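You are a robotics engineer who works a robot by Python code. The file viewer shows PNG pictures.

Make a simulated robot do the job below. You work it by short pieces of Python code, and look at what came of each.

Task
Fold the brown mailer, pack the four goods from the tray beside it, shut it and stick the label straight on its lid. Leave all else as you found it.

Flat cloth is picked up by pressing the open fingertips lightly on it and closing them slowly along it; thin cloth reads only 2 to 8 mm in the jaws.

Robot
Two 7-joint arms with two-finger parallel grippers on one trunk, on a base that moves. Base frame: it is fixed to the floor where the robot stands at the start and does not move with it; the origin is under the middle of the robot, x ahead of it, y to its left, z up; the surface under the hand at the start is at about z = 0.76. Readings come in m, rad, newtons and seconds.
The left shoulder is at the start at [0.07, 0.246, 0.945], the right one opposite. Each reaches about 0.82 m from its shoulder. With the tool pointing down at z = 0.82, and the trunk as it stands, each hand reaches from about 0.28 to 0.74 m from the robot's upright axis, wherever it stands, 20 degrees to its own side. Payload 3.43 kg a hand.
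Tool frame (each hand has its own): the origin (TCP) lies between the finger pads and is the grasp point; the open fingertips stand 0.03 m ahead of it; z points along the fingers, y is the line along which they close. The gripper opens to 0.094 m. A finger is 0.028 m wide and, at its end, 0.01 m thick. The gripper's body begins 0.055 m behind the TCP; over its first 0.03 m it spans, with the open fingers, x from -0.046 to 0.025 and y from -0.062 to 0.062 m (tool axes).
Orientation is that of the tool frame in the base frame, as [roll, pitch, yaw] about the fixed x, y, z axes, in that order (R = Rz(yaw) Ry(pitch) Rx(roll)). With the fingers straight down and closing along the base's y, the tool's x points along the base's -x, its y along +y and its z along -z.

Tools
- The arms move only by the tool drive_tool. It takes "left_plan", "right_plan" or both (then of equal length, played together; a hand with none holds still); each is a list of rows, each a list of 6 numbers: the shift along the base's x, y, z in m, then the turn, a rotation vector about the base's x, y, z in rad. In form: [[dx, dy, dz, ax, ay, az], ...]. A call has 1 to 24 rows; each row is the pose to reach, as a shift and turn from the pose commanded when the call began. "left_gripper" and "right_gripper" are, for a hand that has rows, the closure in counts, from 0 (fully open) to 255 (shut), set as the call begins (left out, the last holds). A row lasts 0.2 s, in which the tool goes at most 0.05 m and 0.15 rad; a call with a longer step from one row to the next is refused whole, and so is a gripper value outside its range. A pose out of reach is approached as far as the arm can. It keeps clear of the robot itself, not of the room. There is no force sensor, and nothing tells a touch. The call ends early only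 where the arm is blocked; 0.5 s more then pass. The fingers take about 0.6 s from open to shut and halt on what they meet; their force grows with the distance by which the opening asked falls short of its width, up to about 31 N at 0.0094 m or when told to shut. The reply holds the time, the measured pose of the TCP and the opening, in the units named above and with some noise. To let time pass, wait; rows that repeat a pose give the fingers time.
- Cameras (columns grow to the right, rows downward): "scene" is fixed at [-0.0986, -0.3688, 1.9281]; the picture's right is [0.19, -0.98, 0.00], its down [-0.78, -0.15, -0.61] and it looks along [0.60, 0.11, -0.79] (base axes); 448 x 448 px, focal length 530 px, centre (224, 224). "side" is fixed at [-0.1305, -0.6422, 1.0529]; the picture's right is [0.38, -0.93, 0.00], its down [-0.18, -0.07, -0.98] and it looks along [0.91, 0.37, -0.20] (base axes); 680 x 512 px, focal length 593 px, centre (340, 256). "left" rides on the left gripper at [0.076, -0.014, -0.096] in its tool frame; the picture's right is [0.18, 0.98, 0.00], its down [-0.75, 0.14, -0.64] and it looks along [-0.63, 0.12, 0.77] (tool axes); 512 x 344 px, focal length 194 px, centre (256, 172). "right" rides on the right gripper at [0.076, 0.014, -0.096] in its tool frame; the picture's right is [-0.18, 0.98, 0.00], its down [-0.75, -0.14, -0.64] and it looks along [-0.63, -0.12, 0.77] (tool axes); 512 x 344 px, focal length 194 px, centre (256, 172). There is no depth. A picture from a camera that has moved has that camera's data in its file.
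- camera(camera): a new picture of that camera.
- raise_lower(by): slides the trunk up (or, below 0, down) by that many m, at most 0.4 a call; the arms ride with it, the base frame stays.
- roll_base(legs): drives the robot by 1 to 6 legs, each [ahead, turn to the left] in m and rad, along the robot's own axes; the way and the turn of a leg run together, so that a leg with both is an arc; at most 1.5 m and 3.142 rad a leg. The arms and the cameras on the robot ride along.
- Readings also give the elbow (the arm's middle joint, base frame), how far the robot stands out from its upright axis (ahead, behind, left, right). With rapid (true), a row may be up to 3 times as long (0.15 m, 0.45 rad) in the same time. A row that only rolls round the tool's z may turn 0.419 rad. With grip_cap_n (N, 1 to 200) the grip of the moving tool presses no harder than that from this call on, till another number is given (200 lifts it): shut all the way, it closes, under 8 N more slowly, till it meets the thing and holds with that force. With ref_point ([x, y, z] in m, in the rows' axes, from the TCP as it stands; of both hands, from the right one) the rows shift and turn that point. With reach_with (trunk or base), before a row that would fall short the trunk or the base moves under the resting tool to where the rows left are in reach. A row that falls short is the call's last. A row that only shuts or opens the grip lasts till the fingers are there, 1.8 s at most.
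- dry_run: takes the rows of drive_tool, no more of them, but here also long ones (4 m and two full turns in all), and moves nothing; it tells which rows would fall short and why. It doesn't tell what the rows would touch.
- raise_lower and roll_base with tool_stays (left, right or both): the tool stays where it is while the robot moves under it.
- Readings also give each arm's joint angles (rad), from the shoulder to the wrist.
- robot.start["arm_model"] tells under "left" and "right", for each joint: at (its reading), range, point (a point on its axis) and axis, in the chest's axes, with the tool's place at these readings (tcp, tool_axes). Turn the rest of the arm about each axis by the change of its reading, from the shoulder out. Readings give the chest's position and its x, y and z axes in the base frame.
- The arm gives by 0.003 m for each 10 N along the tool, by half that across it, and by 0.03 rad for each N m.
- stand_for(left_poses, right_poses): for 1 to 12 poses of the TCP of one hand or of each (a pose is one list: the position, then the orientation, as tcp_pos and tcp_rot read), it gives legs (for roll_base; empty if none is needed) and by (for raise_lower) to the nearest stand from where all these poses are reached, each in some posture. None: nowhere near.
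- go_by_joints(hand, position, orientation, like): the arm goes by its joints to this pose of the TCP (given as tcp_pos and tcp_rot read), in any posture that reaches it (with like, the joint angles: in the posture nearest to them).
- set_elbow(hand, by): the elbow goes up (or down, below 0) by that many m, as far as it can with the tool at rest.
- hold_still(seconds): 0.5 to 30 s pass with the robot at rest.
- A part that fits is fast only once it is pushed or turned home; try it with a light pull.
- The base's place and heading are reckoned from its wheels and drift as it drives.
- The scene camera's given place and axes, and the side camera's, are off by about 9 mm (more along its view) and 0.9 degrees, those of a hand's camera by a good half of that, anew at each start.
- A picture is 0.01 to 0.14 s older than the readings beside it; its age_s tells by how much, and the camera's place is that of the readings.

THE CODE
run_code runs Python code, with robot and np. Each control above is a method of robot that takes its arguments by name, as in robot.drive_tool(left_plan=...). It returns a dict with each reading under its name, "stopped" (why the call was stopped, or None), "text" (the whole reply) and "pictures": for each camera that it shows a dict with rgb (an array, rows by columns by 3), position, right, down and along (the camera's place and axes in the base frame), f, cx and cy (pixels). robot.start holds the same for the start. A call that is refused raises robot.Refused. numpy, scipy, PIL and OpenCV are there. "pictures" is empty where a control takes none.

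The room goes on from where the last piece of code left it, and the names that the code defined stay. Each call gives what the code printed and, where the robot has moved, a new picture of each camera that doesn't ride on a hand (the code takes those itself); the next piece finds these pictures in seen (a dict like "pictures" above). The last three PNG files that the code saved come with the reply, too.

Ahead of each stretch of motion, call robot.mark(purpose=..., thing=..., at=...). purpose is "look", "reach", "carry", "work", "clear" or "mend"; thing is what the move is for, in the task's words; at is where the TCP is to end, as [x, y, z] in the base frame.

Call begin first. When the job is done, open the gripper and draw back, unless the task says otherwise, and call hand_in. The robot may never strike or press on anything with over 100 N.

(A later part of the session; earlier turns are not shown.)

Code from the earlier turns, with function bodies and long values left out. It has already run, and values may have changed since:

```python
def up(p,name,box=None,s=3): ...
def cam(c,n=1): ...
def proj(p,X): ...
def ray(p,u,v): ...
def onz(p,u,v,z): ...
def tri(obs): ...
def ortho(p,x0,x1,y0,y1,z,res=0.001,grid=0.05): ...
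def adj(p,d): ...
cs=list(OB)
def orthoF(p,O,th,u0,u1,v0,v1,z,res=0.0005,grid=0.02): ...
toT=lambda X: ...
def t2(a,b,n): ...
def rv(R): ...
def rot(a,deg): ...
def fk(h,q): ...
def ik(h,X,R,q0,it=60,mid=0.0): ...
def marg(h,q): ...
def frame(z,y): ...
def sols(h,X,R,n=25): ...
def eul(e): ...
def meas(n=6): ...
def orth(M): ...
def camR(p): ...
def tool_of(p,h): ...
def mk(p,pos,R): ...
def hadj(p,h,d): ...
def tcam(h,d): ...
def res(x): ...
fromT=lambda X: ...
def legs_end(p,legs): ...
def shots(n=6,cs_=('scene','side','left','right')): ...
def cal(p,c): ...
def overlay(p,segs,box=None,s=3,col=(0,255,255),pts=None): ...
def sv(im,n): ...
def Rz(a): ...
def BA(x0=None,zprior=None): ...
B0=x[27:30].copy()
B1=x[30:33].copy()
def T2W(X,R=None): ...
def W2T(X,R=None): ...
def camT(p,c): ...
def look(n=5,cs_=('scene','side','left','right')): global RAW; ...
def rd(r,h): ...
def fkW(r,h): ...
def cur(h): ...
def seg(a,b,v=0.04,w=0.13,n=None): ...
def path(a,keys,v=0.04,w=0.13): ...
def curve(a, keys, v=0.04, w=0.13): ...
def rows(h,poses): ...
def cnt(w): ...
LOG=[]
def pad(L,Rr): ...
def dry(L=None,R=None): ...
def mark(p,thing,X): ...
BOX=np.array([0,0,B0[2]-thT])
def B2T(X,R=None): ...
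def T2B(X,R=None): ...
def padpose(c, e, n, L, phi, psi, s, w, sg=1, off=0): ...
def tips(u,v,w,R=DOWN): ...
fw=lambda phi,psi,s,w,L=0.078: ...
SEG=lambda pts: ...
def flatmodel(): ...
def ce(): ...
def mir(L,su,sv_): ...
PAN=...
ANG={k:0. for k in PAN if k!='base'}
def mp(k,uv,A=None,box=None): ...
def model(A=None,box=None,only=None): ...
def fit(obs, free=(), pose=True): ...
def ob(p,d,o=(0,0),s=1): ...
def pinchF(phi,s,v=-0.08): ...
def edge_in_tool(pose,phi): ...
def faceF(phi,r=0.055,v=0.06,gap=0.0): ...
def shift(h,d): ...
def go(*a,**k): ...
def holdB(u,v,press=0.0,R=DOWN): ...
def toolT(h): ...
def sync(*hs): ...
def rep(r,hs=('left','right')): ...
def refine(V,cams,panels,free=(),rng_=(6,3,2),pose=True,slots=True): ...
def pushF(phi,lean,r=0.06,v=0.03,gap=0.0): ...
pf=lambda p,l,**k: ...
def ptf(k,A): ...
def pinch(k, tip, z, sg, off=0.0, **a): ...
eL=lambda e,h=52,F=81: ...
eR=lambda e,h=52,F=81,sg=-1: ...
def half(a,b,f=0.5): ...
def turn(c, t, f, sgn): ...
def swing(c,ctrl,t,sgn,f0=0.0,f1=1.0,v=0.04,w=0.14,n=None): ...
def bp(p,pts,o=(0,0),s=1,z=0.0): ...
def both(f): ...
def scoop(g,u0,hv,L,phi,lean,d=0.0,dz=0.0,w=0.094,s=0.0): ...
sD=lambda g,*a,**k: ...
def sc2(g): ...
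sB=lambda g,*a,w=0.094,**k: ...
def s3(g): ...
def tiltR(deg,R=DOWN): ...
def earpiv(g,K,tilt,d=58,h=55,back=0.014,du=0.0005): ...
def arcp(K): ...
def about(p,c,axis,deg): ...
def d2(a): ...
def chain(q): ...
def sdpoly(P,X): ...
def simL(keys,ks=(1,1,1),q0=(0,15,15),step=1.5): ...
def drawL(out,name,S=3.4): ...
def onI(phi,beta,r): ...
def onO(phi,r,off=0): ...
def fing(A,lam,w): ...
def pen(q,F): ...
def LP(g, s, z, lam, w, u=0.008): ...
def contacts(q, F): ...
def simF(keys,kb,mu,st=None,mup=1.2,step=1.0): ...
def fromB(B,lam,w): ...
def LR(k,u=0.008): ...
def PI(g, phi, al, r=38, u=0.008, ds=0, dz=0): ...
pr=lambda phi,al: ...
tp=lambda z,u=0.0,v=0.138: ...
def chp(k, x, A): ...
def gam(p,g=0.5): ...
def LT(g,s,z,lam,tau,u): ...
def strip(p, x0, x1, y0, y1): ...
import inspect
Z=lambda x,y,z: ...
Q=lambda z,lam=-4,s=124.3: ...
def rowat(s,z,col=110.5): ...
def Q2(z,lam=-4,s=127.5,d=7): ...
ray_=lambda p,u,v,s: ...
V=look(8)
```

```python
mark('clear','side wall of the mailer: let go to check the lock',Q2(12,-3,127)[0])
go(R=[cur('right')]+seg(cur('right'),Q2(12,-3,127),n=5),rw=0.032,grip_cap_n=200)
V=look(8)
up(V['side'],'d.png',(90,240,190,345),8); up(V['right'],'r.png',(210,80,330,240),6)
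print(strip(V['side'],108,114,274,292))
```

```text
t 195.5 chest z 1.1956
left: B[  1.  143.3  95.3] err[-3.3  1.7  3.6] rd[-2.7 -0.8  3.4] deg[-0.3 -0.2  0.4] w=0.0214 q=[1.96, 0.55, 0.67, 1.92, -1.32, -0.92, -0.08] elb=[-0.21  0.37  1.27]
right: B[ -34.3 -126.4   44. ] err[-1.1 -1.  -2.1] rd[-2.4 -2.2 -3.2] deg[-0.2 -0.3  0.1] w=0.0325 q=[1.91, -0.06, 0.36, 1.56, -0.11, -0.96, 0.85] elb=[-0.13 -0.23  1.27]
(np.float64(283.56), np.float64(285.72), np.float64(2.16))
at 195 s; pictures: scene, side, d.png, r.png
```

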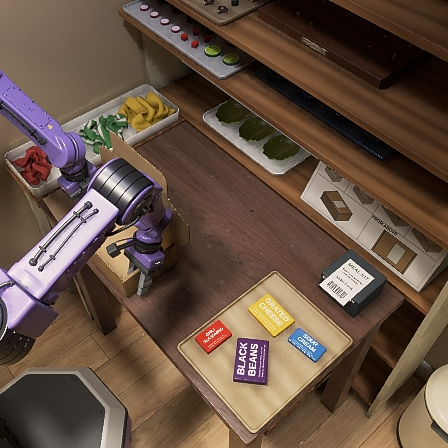

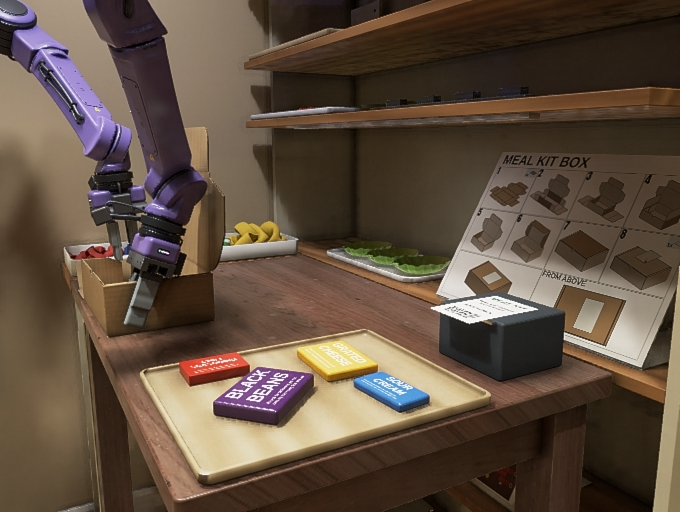

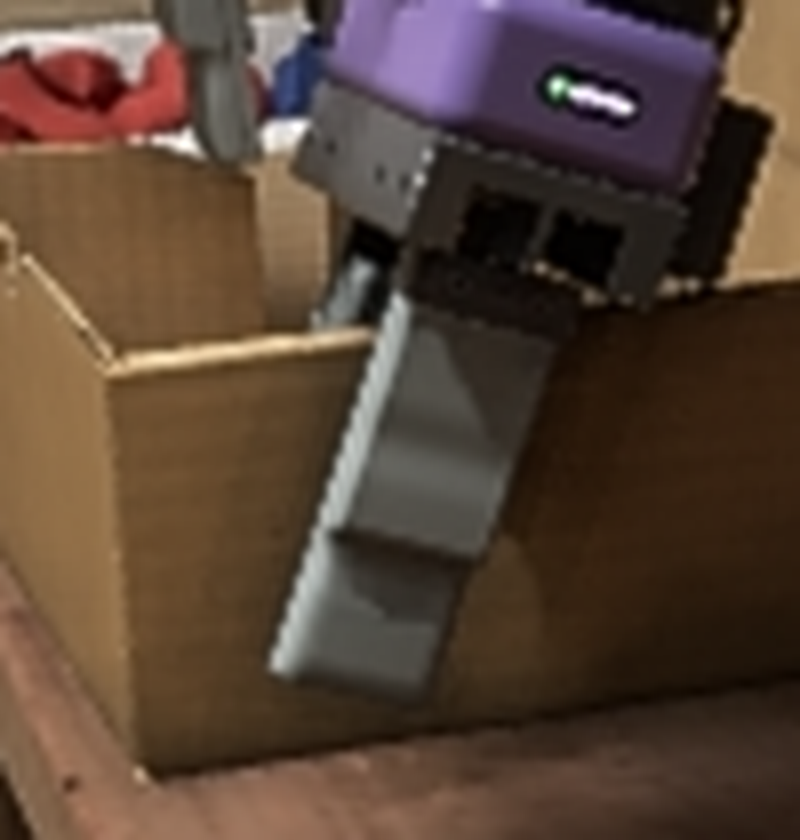

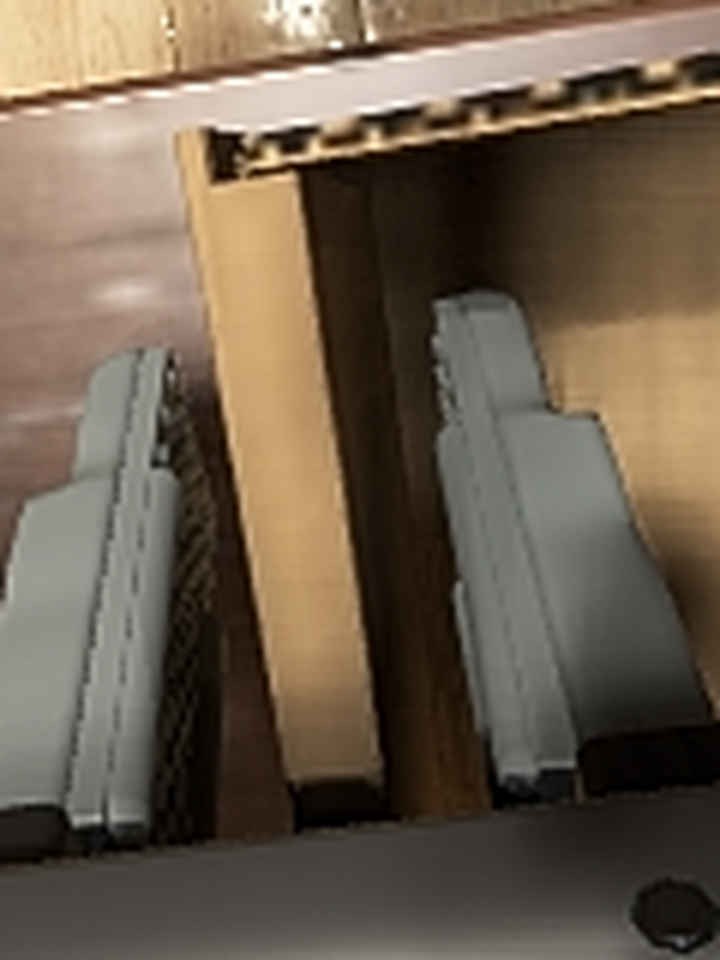

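```python
import linecache
ks=[k for k in linecache.cache if not k.endswith('.py')]
print(len(ks),ks[:3],ks[-3:])
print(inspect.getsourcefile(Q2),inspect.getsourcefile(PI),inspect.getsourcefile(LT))
```

```text
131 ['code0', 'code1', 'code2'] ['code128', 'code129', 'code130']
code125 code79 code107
at 195 s; pictures: none, as the robot has not moved
```

```python
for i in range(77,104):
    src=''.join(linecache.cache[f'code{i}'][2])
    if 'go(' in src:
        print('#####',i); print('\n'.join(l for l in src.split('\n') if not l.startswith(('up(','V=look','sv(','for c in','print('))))
for r in LOG[-52:-34]:
    print(r['time_s'],(T2B(W2T(rd(r,'right')[0]))*1000).round(0),r['right_width'])
```

```text
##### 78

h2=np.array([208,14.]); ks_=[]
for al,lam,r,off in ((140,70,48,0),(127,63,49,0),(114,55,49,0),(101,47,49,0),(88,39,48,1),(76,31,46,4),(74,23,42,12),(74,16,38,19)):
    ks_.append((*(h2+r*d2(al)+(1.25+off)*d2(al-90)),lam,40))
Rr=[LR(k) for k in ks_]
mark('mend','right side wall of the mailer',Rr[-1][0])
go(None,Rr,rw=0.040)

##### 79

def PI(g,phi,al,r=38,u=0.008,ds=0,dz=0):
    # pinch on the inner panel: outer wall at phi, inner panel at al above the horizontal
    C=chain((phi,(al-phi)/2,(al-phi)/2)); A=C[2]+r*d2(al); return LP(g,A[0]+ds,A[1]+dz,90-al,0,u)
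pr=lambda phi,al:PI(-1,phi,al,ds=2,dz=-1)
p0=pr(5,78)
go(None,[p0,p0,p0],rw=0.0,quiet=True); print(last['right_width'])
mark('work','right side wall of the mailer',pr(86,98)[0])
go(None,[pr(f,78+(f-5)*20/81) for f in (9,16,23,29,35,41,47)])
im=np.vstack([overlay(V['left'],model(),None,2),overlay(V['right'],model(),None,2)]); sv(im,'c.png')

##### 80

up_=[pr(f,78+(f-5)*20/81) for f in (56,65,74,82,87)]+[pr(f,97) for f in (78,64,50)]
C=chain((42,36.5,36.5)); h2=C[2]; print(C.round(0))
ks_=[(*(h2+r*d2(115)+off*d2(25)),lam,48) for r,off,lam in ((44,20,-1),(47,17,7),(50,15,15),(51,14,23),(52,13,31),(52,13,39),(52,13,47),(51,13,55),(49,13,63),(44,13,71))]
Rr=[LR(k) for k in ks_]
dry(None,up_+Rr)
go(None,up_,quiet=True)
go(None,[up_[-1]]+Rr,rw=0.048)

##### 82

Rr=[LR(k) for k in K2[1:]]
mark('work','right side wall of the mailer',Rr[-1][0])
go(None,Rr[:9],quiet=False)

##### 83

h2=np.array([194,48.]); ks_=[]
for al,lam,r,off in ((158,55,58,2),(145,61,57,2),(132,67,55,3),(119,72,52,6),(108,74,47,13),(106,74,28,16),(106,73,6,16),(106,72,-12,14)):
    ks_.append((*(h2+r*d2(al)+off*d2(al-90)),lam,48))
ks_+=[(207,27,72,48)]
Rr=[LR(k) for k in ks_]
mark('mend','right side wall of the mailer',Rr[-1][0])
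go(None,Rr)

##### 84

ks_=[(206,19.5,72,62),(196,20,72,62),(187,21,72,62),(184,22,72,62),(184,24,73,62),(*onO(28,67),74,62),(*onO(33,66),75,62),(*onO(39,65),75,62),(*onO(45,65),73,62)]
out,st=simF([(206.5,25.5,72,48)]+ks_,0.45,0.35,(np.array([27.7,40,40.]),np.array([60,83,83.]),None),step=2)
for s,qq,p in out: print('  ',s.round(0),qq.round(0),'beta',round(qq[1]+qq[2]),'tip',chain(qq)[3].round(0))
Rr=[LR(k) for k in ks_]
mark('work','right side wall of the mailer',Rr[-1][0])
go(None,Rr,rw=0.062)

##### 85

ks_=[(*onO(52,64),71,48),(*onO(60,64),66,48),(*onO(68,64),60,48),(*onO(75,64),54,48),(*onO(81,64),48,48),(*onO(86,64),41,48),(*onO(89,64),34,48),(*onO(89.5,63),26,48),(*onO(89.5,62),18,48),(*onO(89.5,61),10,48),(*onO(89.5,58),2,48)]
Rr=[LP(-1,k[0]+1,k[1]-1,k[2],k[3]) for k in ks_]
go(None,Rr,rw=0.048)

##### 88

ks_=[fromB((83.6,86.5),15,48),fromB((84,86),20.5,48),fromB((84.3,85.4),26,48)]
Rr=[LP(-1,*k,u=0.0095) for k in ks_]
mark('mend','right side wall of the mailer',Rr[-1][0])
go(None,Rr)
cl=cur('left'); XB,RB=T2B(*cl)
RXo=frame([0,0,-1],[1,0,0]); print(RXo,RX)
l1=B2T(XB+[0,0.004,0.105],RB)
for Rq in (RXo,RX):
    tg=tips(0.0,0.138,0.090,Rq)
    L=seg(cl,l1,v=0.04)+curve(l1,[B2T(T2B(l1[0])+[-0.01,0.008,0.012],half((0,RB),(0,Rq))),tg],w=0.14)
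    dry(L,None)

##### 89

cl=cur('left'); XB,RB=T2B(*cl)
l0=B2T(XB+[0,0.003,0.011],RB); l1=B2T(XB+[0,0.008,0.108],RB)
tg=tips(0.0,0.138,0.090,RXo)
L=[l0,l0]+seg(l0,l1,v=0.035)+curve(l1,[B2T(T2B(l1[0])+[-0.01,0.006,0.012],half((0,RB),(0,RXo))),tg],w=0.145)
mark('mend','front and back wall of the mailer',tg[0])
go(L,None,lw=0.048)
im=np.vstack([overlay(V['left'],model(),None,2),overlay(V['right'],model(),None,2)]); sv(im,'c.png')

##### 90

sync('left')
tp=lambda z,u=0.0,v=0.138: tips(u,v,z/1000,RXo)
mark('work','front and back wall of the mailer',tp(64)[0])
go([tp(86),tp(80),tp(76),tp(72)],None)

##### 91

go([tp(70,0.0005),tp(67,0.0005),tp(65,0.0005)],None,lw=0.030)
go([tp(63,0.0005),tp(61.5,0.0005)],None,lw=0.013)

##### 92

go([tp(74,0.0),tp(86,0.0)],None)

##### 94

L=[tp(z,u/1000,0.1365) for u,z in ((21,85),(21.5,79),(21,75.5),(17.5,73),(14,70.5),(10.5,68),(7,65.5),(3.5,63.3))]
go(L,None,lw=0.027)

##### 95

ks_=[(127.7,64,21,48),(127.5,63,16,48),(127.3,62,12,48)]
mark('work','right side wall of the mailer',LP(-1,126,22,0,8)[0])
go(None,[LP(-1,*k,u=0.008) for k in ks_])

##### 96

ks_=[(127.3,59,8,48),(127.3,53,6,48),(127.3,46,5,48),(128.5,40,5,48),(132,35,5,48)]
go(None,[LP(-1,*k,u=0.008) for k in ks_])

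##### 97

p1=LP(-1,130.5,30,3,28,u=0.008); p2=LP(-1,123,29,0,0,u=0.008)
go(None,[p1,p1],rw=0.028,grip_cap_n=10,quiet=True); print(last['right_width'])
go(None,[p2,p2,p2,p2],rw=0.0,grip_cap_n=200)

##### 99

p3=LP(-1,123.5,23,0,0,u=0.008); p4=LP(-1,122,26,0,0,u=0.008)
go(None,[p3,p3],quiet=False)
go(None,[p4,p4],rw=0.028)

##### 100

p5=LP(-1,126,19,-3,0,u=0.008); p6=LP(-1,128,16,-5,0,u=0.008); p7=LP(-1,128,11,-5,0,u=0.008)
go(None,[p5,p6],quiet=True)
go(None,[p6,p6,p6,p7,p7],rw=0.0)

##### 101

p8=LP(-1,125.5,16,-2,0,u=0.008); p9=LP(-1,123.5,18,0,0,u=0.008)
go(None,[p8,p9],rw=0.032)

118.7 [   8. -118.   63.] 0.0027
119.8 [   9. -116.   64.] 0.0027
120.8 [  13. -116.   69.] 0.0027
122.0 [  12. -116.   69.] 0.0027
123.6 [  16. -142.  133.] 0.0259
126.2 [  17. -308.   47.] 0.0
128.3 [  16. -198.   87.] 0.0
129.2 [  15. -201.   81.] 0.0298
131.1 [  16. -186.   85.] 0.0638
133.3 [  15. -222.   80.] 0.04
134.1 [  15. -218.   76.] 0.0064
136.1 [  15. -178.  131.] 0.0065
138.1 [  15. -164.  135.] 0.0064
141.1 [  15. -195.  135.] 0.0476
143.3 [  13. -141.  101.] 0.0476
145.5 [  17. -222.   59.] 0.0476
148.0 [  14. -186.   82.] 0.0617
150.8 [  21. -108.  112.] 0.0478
at 195 s; pictures: none, as the robot has not moved
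```

```python
H0=LP(-1,124.5,19,-3.5,0,u=-0.012); H1=LP(-1,126,16,-5,0,u=-0.012)
mark('reach','mailer: its locked right wall, to hold and shift it',H1[0])
go(R=seg(cur('right'),H0,v=0.02,w=0.12),quiet=True)
go(R=[H0,H1],rw=0)
cl=cur('left'); l1=(cl[0]+[0,0.004,0.045],cl[1])
mark('clear','left ears of the mailer',l1[0])
go(L=seg(cl,(cl[0]+[0,0,0.014],cl[1]),n=2)+[l1])
V=look(6)
up(V['side'],'d.png',(40,130,260,350),5); up(V['left'],'l.png',None,2.2); up(V['right'],'r.png',None,2.2)
print(strip(V['side'],108,114,274,292))
```

```text
t 198.5 chest z 1.196
left: B[  1.1 143.2  95.6] err[-3.2  1.6  3.9] rd[-2.5 -0.2  3.1] deg[-0.2 -0.5  0.4] w=0.021 q=[1.95, 0.54, 0.67, 1.92, -1.32, -0.92, -0.08] elb=[-0.2   0.37  1.27]
right: B[ -14.2 -121.8   46.1] err[-2.2  1.6  0.2] rd[-3.3  0.6  0.2] deg[2.  0.2 0.2] w=0.0144 q=[2.09, -0.26, 0.26, 1.79, -0.36, -0.39, 0.94] elb=[-0.17 -0.17  1.31]
t 199.7 chest z 1.1956
left: B[  1.  146.3 136.9] err[-3.3  0.7  0.2] rd[-3.1  1.1  0.2] deg[-0.2 -0.1  0.3] w=0.0218 q=[2.07, 0.59, 0.68, 1.98, -1.21, -0.98, -0.12] elb=[-0.22  0.38  1.29]
right: B[ -14.6 -122.8   47.4] err[-2.6  0.6  1.6] rd[-3.   0.7  0.2] deg[ 1.7 -0.   0.2] w=0.0145 q=[2.09, -0.27, 0.26, 1.79, -0.36, -0.39, 0.95] elb=[-0.17 -0.18  1.31]
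(np.float64(283.07), np.float64(285.29), np.float64(2.22))
at 200 s; pictures: scene, side, d.png, l.png, r.png
```

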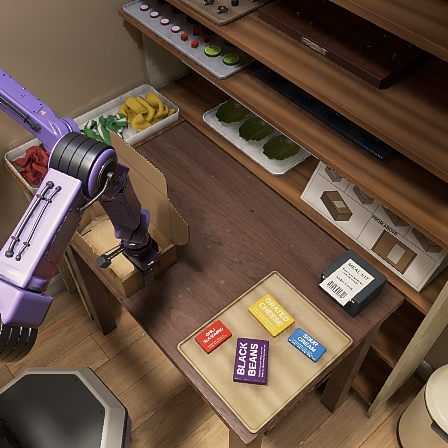

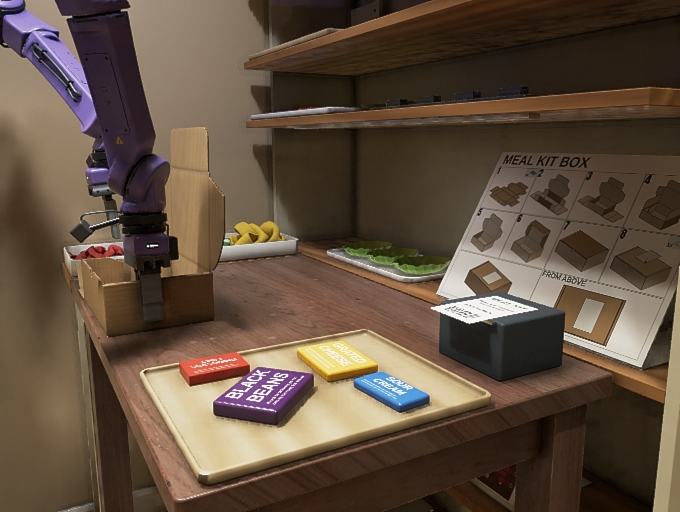

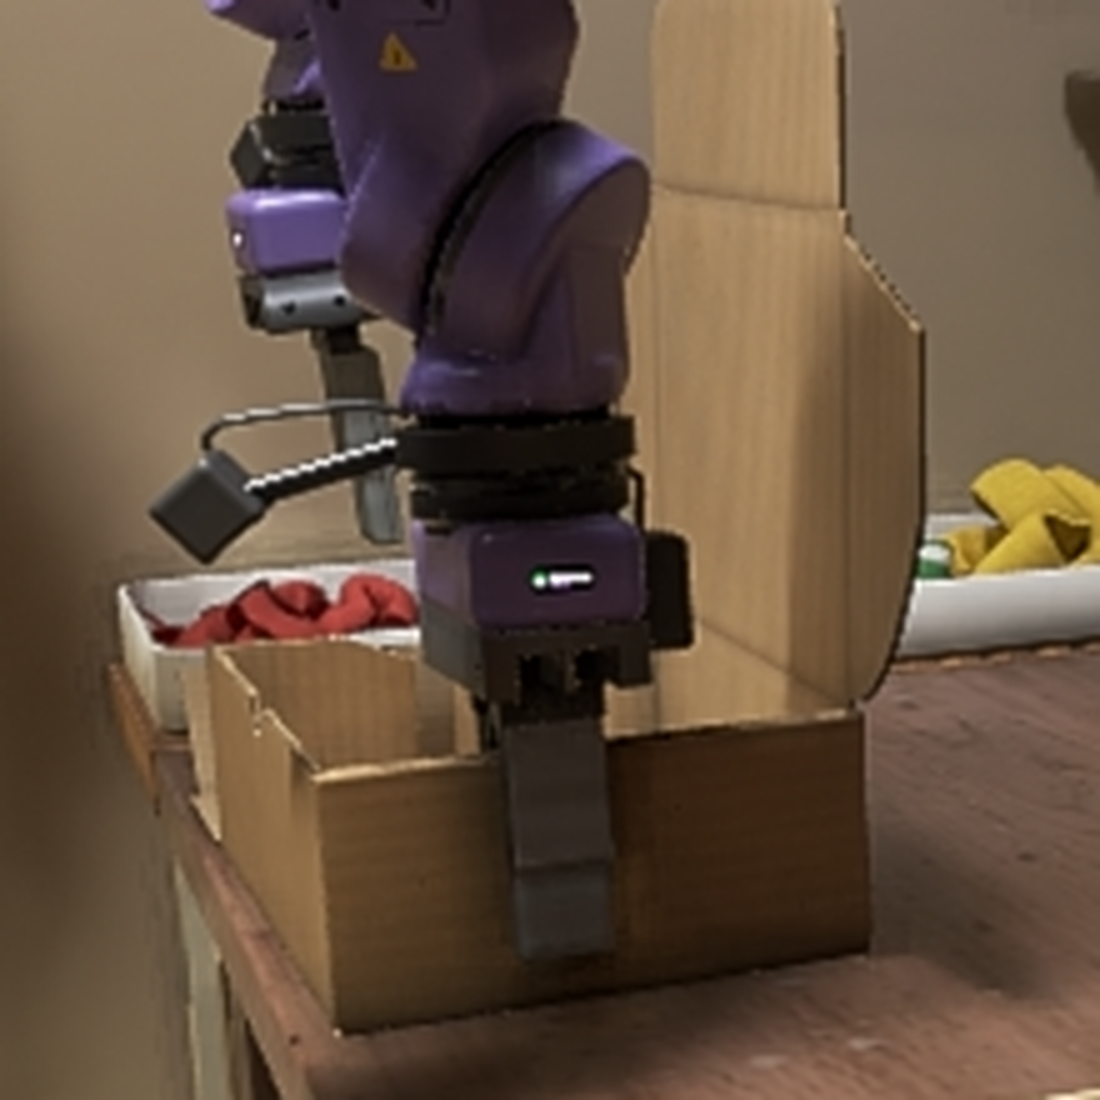

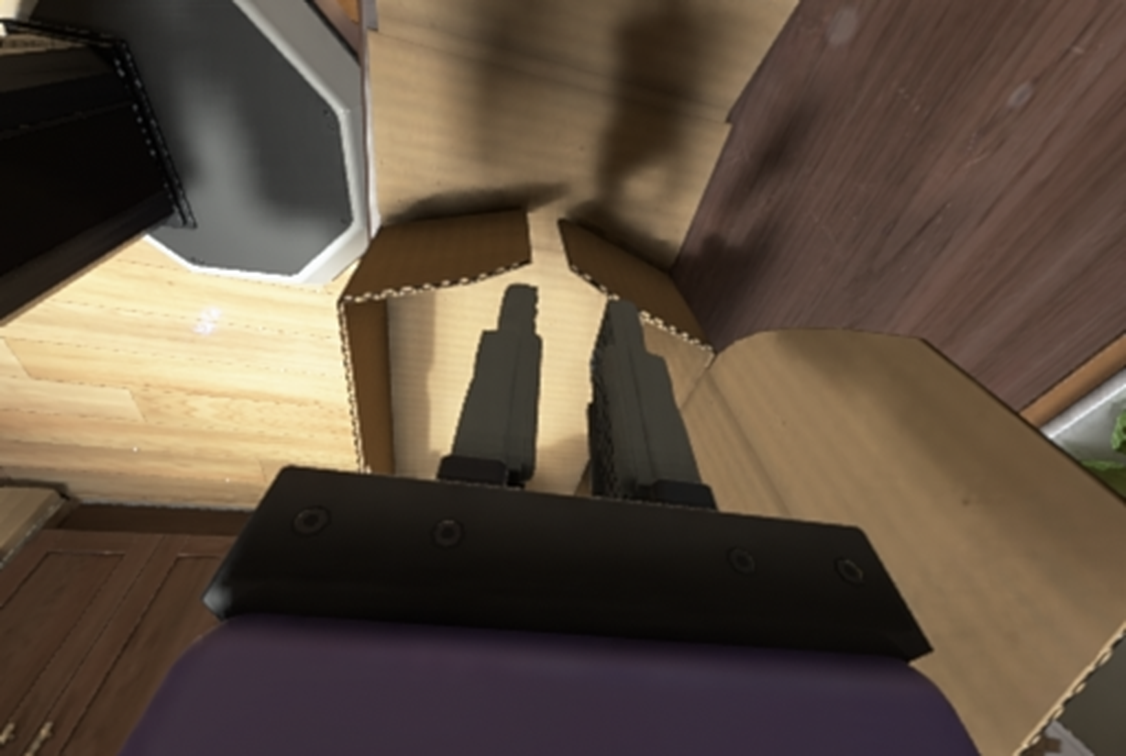

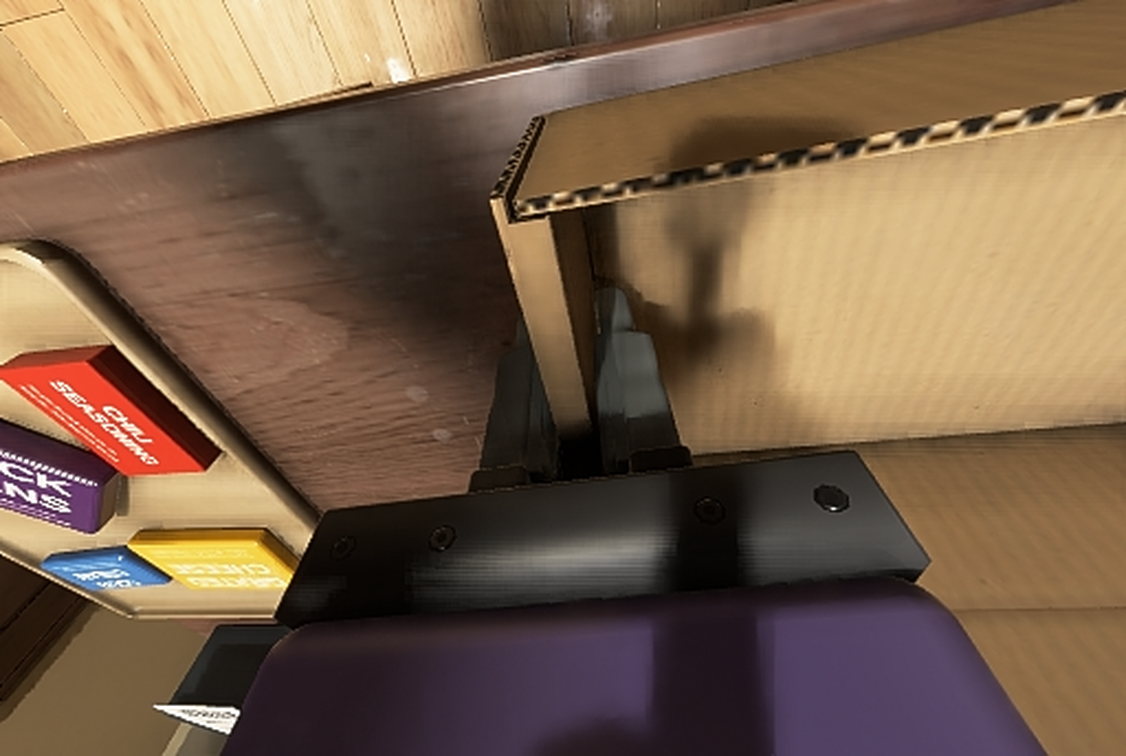

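```python
print(PAN['eFL'],PAN['eKL'],PAN['dL'],PAN['tuck'],PAN['lid'],PAN['iL'],sep='\n')
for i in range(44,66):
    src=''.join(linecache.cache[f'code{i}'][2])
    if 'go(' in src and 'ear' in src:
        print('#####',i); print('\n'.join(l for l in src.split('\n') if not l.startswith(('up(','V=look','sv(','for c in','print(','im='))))
ANG.update(F=90,K=90)
sv(overlay(V['left'],model(),(130,0,400,220),4),'c.png')
```

```text
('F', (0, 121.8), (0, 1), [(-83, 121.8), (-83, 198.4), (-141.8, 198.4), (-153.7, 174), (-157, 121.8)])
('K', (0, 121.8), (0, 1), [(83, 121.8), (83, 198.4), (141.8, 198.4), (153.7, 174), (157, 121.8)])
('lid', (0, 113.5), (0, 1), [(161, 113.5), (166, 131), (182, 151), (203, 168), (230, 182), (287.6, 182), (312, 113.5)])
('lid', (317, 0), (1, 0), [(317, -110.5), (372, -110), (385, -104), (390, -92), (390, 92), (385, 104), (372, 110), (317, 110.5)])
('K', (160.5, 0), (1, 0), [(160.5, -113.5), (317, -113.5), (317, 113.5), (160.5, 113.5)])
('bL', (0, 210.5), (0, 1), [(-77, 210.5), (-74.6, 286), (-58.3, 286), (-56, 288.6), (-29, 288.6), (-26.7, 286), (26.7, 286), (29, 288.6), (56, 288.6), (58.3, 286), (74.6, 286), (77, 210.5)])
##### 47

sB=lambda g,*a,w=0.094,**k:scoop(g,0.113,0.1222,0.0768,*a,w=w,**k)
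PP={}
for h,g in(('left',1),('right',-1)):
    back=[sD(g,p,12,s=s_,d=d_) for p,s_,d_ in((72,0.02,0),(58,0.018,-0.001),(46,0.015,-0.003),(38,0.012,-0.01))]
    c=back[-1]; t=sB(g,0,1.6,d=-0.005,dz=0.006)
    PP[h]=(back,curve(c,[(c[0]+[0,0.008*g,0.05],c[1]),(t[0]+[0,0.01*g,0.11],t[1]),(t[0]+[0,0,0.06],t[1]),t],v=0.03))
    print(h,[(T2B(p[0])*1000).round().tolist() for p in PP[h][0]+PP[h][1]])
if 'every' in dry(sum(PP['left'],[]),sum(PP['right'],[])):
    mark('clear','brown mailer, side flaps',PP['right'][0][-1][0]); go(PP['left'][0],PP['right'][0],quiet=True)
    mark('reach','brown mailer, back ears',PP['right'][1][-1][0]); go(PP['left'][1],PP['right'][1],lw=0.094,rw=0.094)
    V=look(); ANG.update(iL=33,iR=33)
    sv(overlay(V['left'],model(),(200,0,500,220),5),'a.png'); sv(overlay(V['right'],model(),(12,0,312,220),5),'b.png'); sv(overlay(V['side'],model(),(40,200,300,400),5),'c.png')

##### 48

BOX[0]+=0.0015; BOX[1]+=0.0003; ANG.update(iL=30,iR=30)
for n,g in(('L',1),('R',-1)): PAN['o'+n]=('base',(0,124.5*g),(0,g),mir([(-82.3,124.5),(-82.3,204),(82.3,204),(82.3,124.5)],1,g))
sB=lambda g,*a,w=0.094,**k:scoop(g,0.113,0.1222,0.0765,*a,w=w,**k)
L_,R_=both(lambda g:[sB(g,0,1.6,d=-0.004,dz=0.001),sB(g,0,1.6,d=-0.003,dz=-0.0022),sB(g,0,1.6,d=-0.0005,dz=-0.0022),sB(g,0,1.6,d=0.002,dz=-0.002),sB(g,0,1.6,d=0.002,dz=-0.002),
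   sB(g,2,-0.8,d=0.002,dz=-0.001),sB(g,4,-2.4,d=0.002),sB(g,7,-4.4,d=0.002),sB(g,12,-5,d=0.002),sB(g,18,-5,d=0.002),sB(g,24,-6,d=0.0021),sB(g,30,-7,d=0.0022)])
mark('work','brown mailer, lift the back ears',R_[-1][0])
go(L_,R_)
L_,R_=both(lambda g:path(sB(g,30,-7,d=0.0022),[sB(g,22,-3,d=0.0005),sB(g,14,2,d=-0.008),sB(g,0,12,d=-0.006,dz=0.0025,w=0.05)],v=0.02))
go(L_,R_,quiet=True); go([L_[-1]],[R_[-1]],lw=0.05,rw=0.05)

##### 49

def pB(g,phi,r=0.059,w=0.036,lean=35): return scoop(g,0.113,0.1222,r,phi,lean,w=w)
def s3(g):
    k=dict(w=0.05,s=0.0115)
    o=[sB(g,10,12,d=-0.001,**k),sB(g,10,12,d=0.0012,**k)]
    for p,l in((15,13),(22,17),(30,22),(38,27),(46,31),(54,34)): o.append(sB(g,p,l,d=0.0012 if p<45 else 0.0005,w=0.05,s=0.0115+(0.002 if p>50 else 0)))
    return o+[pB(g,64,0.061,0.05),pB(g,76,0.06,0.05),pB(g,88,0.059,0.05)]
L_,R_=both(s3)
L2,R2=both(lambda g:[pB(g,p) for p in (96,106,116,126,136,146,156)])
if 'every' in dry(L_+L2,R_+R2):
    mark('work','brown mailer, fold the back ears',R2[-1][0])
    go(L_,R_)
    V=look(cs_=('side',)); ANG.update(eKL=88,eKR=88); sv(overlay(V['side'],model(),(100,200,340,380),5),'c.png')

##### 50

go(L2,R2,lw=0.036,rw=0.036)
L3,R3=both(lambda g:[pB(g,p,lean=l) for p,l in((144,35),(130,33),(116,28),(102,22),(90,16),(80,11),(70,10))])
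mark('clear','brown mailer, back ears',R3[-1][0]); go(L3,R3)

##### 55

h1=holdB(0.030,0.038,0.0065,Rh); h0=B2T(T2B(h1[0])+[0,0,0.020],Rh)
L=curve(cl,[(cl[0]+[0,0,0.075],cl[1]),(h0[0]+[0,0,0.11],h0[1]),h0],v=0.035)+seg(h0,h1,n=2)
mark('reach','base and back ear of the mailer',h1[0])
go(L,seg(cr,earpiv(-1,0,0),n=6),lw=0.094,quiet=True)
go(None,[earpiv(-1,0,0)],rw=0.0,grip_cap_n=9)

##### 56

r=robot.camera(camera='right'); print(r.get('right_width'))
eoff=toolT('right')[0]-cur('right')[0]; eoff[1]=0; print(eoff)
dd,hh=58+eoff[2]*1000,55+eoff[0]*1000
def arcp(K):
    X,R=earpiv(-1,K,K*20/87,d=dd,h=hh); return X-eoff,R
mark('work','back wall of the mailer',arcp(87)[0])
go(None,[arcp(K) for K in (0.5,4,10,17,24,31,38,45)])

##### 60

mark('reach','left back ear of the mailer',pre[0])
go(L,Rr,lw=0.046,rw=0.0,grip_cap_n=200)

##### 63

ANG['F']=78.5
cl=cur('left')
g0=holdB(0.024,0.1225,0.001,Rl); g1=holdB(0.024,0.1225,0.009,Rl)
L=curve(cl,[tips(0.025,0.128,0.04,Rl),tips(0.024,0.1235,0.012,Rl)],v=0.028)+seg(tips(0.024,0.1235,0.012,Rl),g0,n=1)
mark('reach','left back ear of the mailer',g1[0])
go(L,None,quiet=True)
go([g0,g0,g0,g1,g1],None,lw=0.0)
at 200 s; pictures: c.png
```

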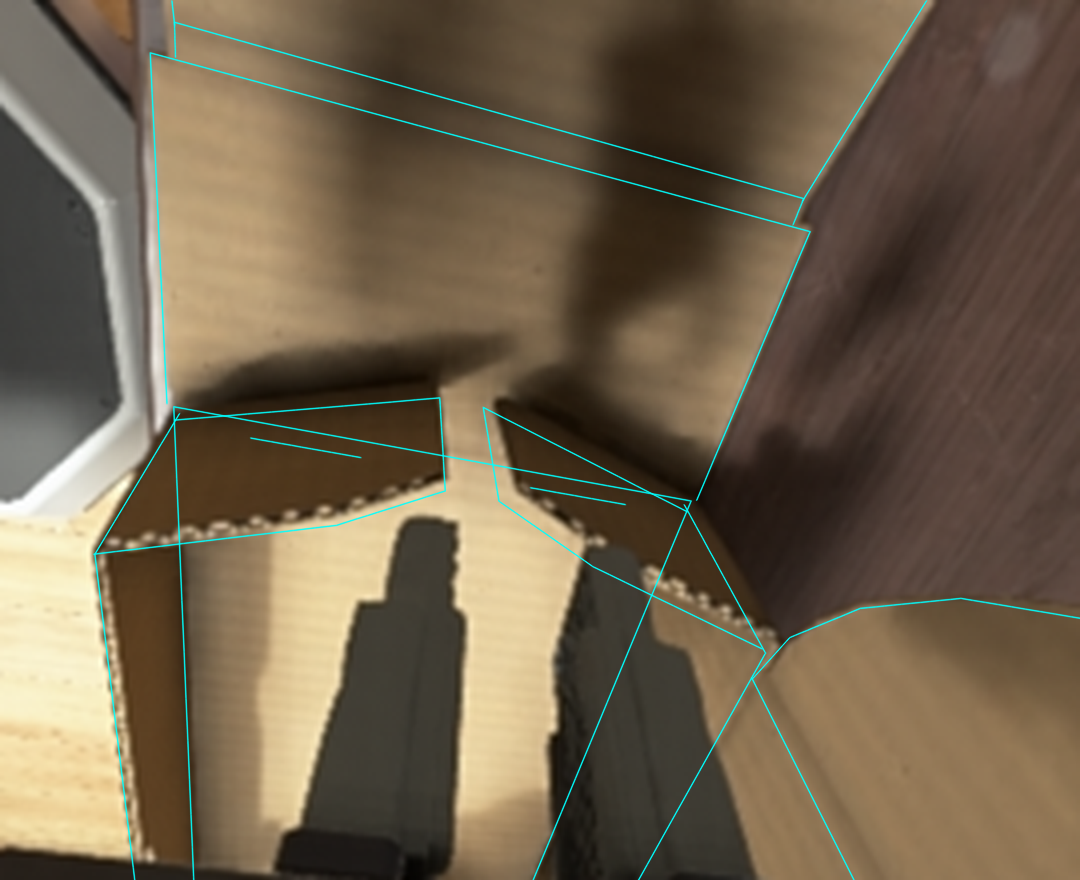

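```python
BOX0=BOX.copy()
cr=cur('right'); cl=cur('left')
hs=LP(-1,124.5,20.5,-3.6,0,u=-0.012)
D=np.array([0.017,-0.135,0])
fr=[0,0.06,0.2,0.4,0.6,0.8,0.94,1]
Rr=[(hs[0]+D*f,hs[1]) for f in fr]
BOX[:2]+=D[:2]
pre=PI(1,0,30,r=112,u=0.0,dz=4)
mid=(np.array([cl[0][0]-0.005,pre[0][1]+0.0,cl[0][2]+0.005]),half(cl,pre,0.45))
L=[cl,cl]+curve(cl,[mid,(pre[0]+[0,0.01,0.05],half(cl,pre,0.9)),pre],v=0.03,w=0.14)
print([(T2B(p[0])*1000).round().tolist() for p in L])
dry(L,Rr)
# reach checks for later poses
for nm,p in [('carry',PI(1,89,95,u=0)),('pass',LP(1,126,75,82,94,u=0))]:
    print(nm); dry(L+seg(pre,p,n=4),None)
BOX[:]=BOX0
```

```text
[[-11.0, 281.0, 137.0], [-11.0, 281.0, 137.0], [-12.0, 289.0, 137.0], [-12.0, 296.0, 138.0], [-12.0, 303.0, 137.0], [-12.0, 309.0, 137.0], [-11.0, 315.0, 136.0], [-10.0, 319.0, 134.0], [-9.0, 324.0, 132.0], [-8.0, 328.0, 129.0], [-7.0, 331.0, 126.0], [-6.0, 334.0, 121.0], [-4.0, 336.0, 115.0], [-2.0, 337.0, 108.0], [-1.0, 336.0, 96.0], [-0.0, 333.0, 75.0]]
16 rows: every row is in reach
carry
20 rows: left hand would fall short: row 20 (row 20: the arm would meet the other arm; short by 0.014 m and 0.07 rad; the last pose is in reach with the trunk moved by -0.1 m; with reach_with the robot looks for a place from which the rows are in reach)
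pass
20 rows: every row is in reach
at 200 s; pictures: scene, side
```

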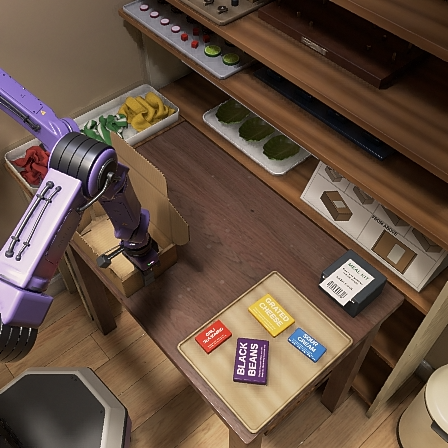

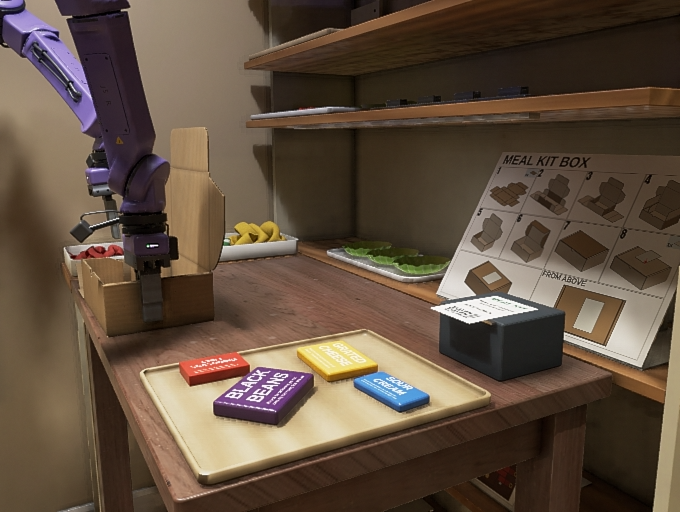

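```python
BOX[:2]+=D[:2]
pre=PI(1,0,30,r=98,u=0.0,dz=4)
mid=(np.array([cl[0][0]-0.005,pre[0][1]+0.0,cl[0][2]+0.005]),half(cl,pre,0.45))
L=[cl,cl]+curve(cl,[mid,(pre[0]+[0,0.012,0.045],half(cl,pre,0.9)),pre],v=0.03,w=0.14)
mark('carry','mailer, to make room for its left wall',Rr[-1][0])
go(L,Rr)
V=look(6)
ANG.update(eFL=73,eKL=73)
sv(overlay(V['side'],model(),(60,110,380,390),3.5),'d.png'); sv(overlay(V['left'],model(),None,2.2),'l.png'); sv(overlay(V['right'],model(),None,2.2),'r.png')
```

```text
t 203.5 chest z 1.1954
left: B[ -2.7 321.   69.9] err[-2.7 -0.2  1.6] rd[-2.2  0.2  1.6] deg[0.1 0.3 0.1] w=0.0218 q=[1.44, 0.96, 0.94, 1.47, 0.14, -1.03, -0.28] elb=[-0.28  0.45  1.15]
right: B[ -13.8 -121.4   48.4] err[-1.8  1.2 -2. ] rd[-1.7  2.6 -1.1] deg[1.4 0.  0.4] w=0.0136 q=[2.11, 0.08, 0.1, 1.89, -0.56, -0.32, 0.73] elb=[-0.15 -0.28  1.32]
Traceback (most recent call last):
  File "code136", line 7, in <module>
    V=look(6)
  File "code14", line 12, in look
    RAW=shots(n,cs_); return {c:camT(p,c) for c,p in RAW.items()}
                                ~~~~^^^^^
  File "code14", line 7, in camT
    q=cal(p,c)
  File "code12", line 6, in cal
    def cal(p,c): return adj(p,D[c]) if c in('scene','side') else hadj(p,c,D[c])
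                               ~^^^
IndexError: only integers, slices (`:`), ellipsis (`...`), numpy.newaxis (`None`) and integer or boolean arrays are valid indices
at 203 s; pictures: scene, side
```

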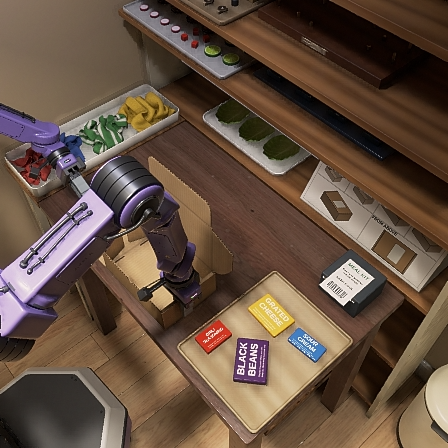

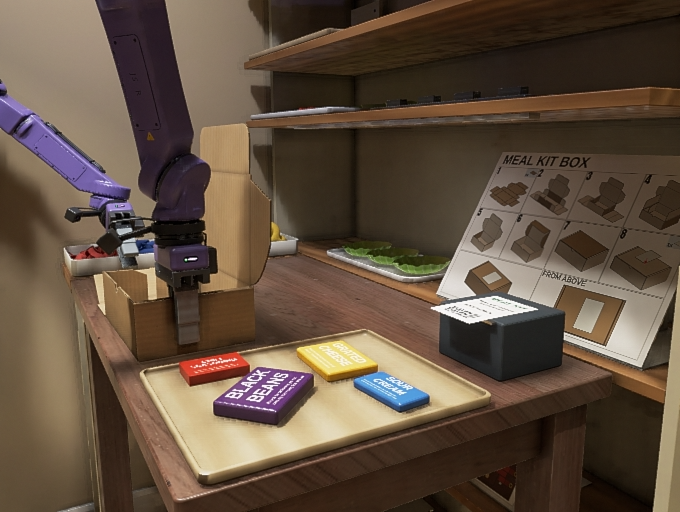

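```python
D={c:np.zeros(6) for c in cs}
O=np.array(B0[:2]); th=B0[2]
s_=BA(); x_=s_.x
CAL={c:x_[6*i:6*i+6].copy() for i,c in enumerate(cs)}
def cal(p,c): return adj(p,CAL[c]) if c in('scene','side') else hadj(p,c,CAL[c])
for c in CAL: print(c,CAL[c].round(4))
for c in ('scene','side'):
    q_=camT(RAW[c],c); print(c,((q_['position']-V[c]['position'])*1000).round(2),np.degrees(rv(camR(q_)@camR(V[c]).T)).round(3))
print(x_[24:33].round(4),B0,B1)
V=look(6)
ANG.update(eFL=73,eKL=73)
sv(overlay(V['side'],model(),(60,110,380,390),3.5),'d.png'); sv(overlay(V['left'],model(),None,2.2),'l.png'); sv(overlay(V['right'],model(),None,2.2),'r.png')
```

```text
scene [-0.0049 -0.0013  0.0028  0.003  -0.0119 -0.0084]
side [ 0.0023 -0.0066 -0.0055  0.007  -0.004   0.0026]
right [ 0.0073 -0.0038 -0.0026  0.0002  0.0015 -0.0035]
left [ 0.0014 -0.0013  0.0031  0.003   0.0043  0.0001]
scene [ 0.  0. -0.] [-0.  0.  0.]
side [0. 0. 0.] [0. 0. 0.]
[ 7.605e-01  1.290e-02  2.990e-02  6.986e-01 -1.000e-04 -8.546e-01
  7.096e-01  6.500e-03 -8.341e-01] [ 6.98577503e-01 -9.39398087e-05 -8.54627520e-01] [ 0.70960942  0.0065134  -0.8341432 ]
at 203 s; pictures: d.png, l.png, r.png
```

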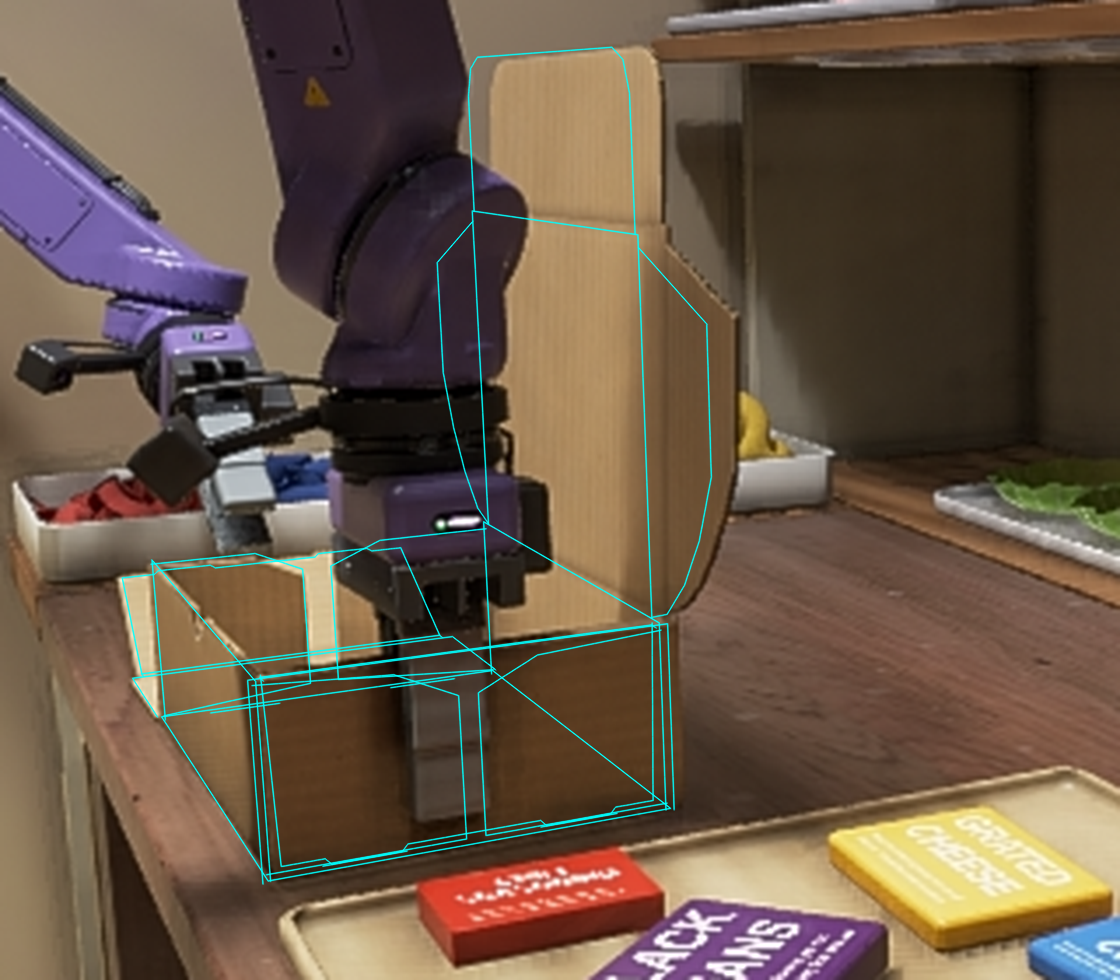

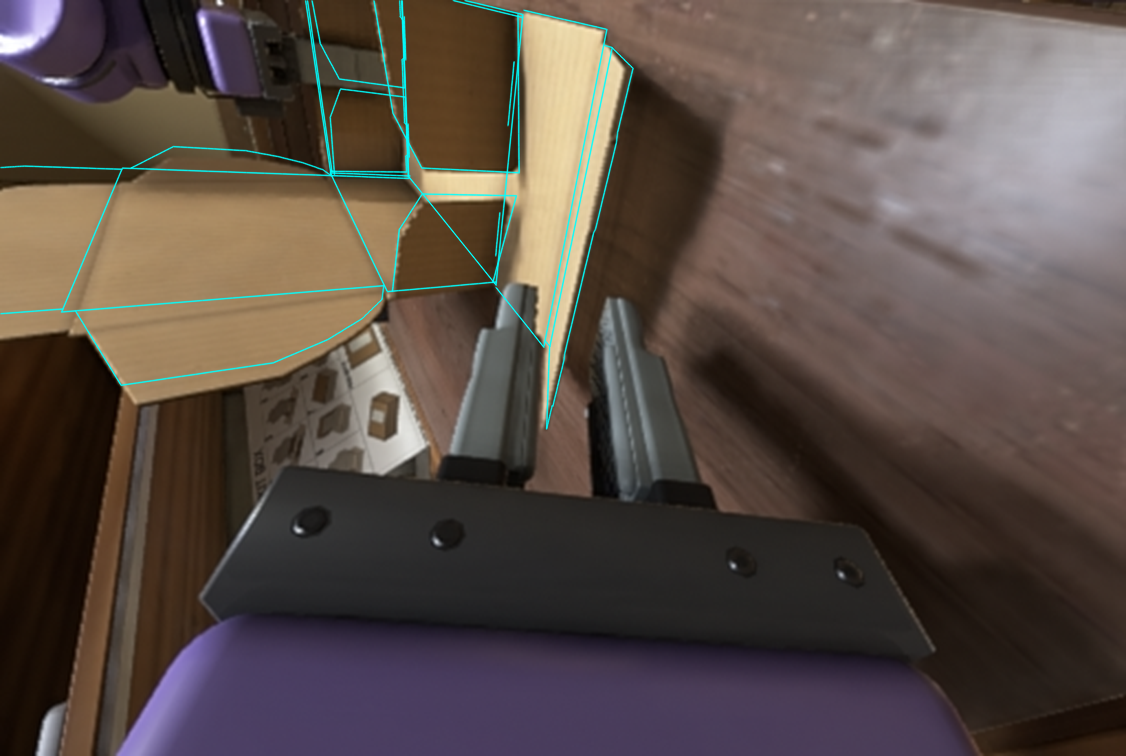

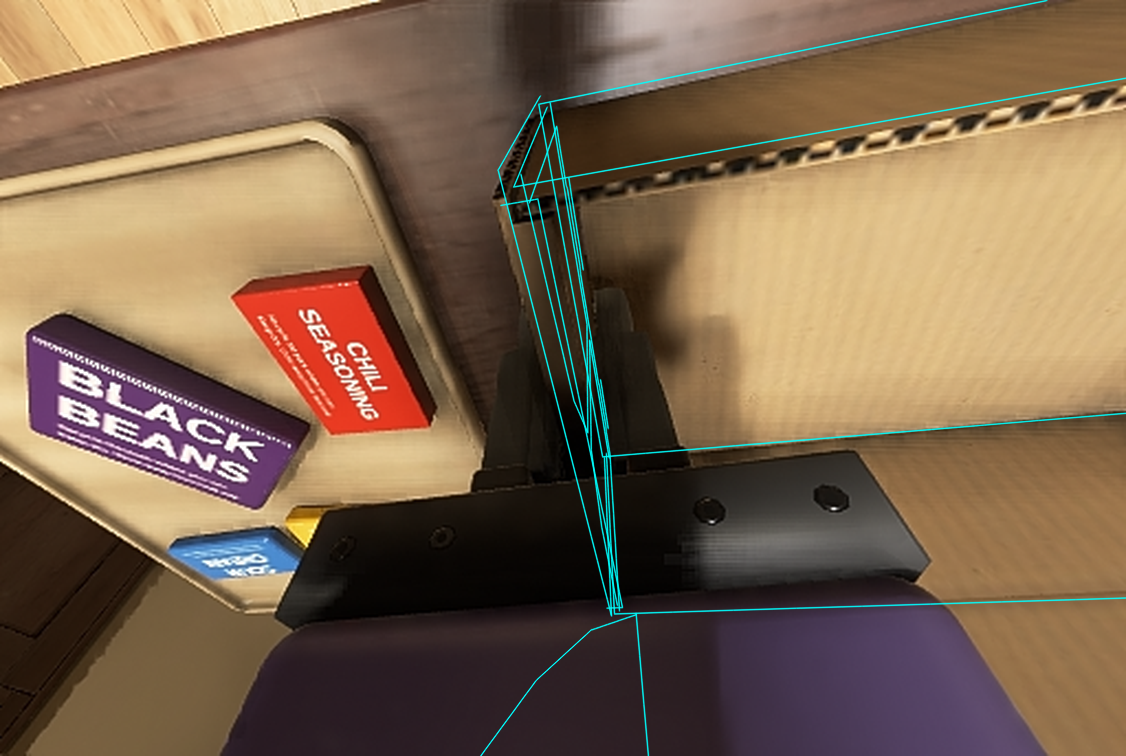

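```python
BOX[2]+=np.radians(0.57); BOX[0]+=0.00125; ANG['lid']=-3.5
aK=Rz(BOX[2])@[0,-1,0]
RH=lambda l:frame([0,np.sin(np.radians(l)),-np.cos(np.radians(l))],[-1,0,0])
rh=lambda v,z,l,u=1.5:tips(u/1000,v/1000,(z+14*np.sin(np.radians(l)))/1000,RH(l))
cr=cur('right'); cl=cur('left')
r1=(cr[0]+[0,0,0.078],cr[1])
R1=[cr]+seg(cr,r1,n=3)
r2=rh(174,44,14)
R2=swing(r1,[r1[0]+[0,0.03,0.03],r2[0]+[-0.012,-0.06,0.085],r2[0]+[0,0.004,0.08]],r2,+1,f0=0.0,f1=0.72,v=0.04,w=0.145)
R3=curve(r2,[rh(150,34,16),rh(104,32,20),rh(100,8,20)],v=0.022)+seg(rh(100,8,20),rh(100,-3,20),n=2)
pl=lambda phi,al,r=38,dz=0:PI(1,phi,al,r=r,u=0.002,dz=dz-1.2)
L1=seg(cl,pl(0,30,dz=2.2),n=4)
al_=lambda f:np.interp(f,[0,45,89],[30,70,97])
L4=[pl(f,al_(f)) for f in (3,9,16,23,30,36)]
L5=[pl(f,al_(f)) for f in (40,44,48,52,56,62,69,76,82,87,89)]
R5=[rh(v,z,20) for v,z in ((92,-0.5),(68,-0.5),(38,-0.5),(5,-0.5),(-25,-1),(-42,-2),(-45,-5))]
print([(T2B(p[0])*1000).round().tolist() for p in R2])
La,Ra=pad(L1,R1); Lb,Rb=pad([L1[-1]],R2+R3); Lc,Rc=pad(L4,[R3[-1]]); Ld,Rd=pad(L5,R5)
dry(La+Lb,Ra+Rb)
dry(La+Lb+Lc+Ld,Ra+Rb+Rc+Rd)
Le=[LP(1,126,76,l,94,u=0.002) for l in (15,30,45,60,75,84)]; Le,Re=pad(Le,[R5[-1]])
dry(La+Lb+Lc+Ld+Le,Ra+Rb+Rc+Rd+Re)
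```

```text
[[-14.0, -111.0, 136.0], [-14.0, -93.0, 141.0], [-13.0, -70.0, 146.0], [-13.0, -43.0, 150.0], [-12.0, -15.0, 152.0], [-11.0, 13.0, 153.0], [-9.0, 42.0, 153.0], [-8.0, 68.0, 152.0], [-6.0, 93.0, 149.0], [-5.0, 114.0, 144.0], [-3.0, 133.0, 138.0], [0.0, 159.0, 115.0], [2.0, 167.0, 76.0]]
24 rows: every row is in reach
41 rows: every row is in reach
47 rows: every row is in reach
at 203 s; pictures: scene, side
```

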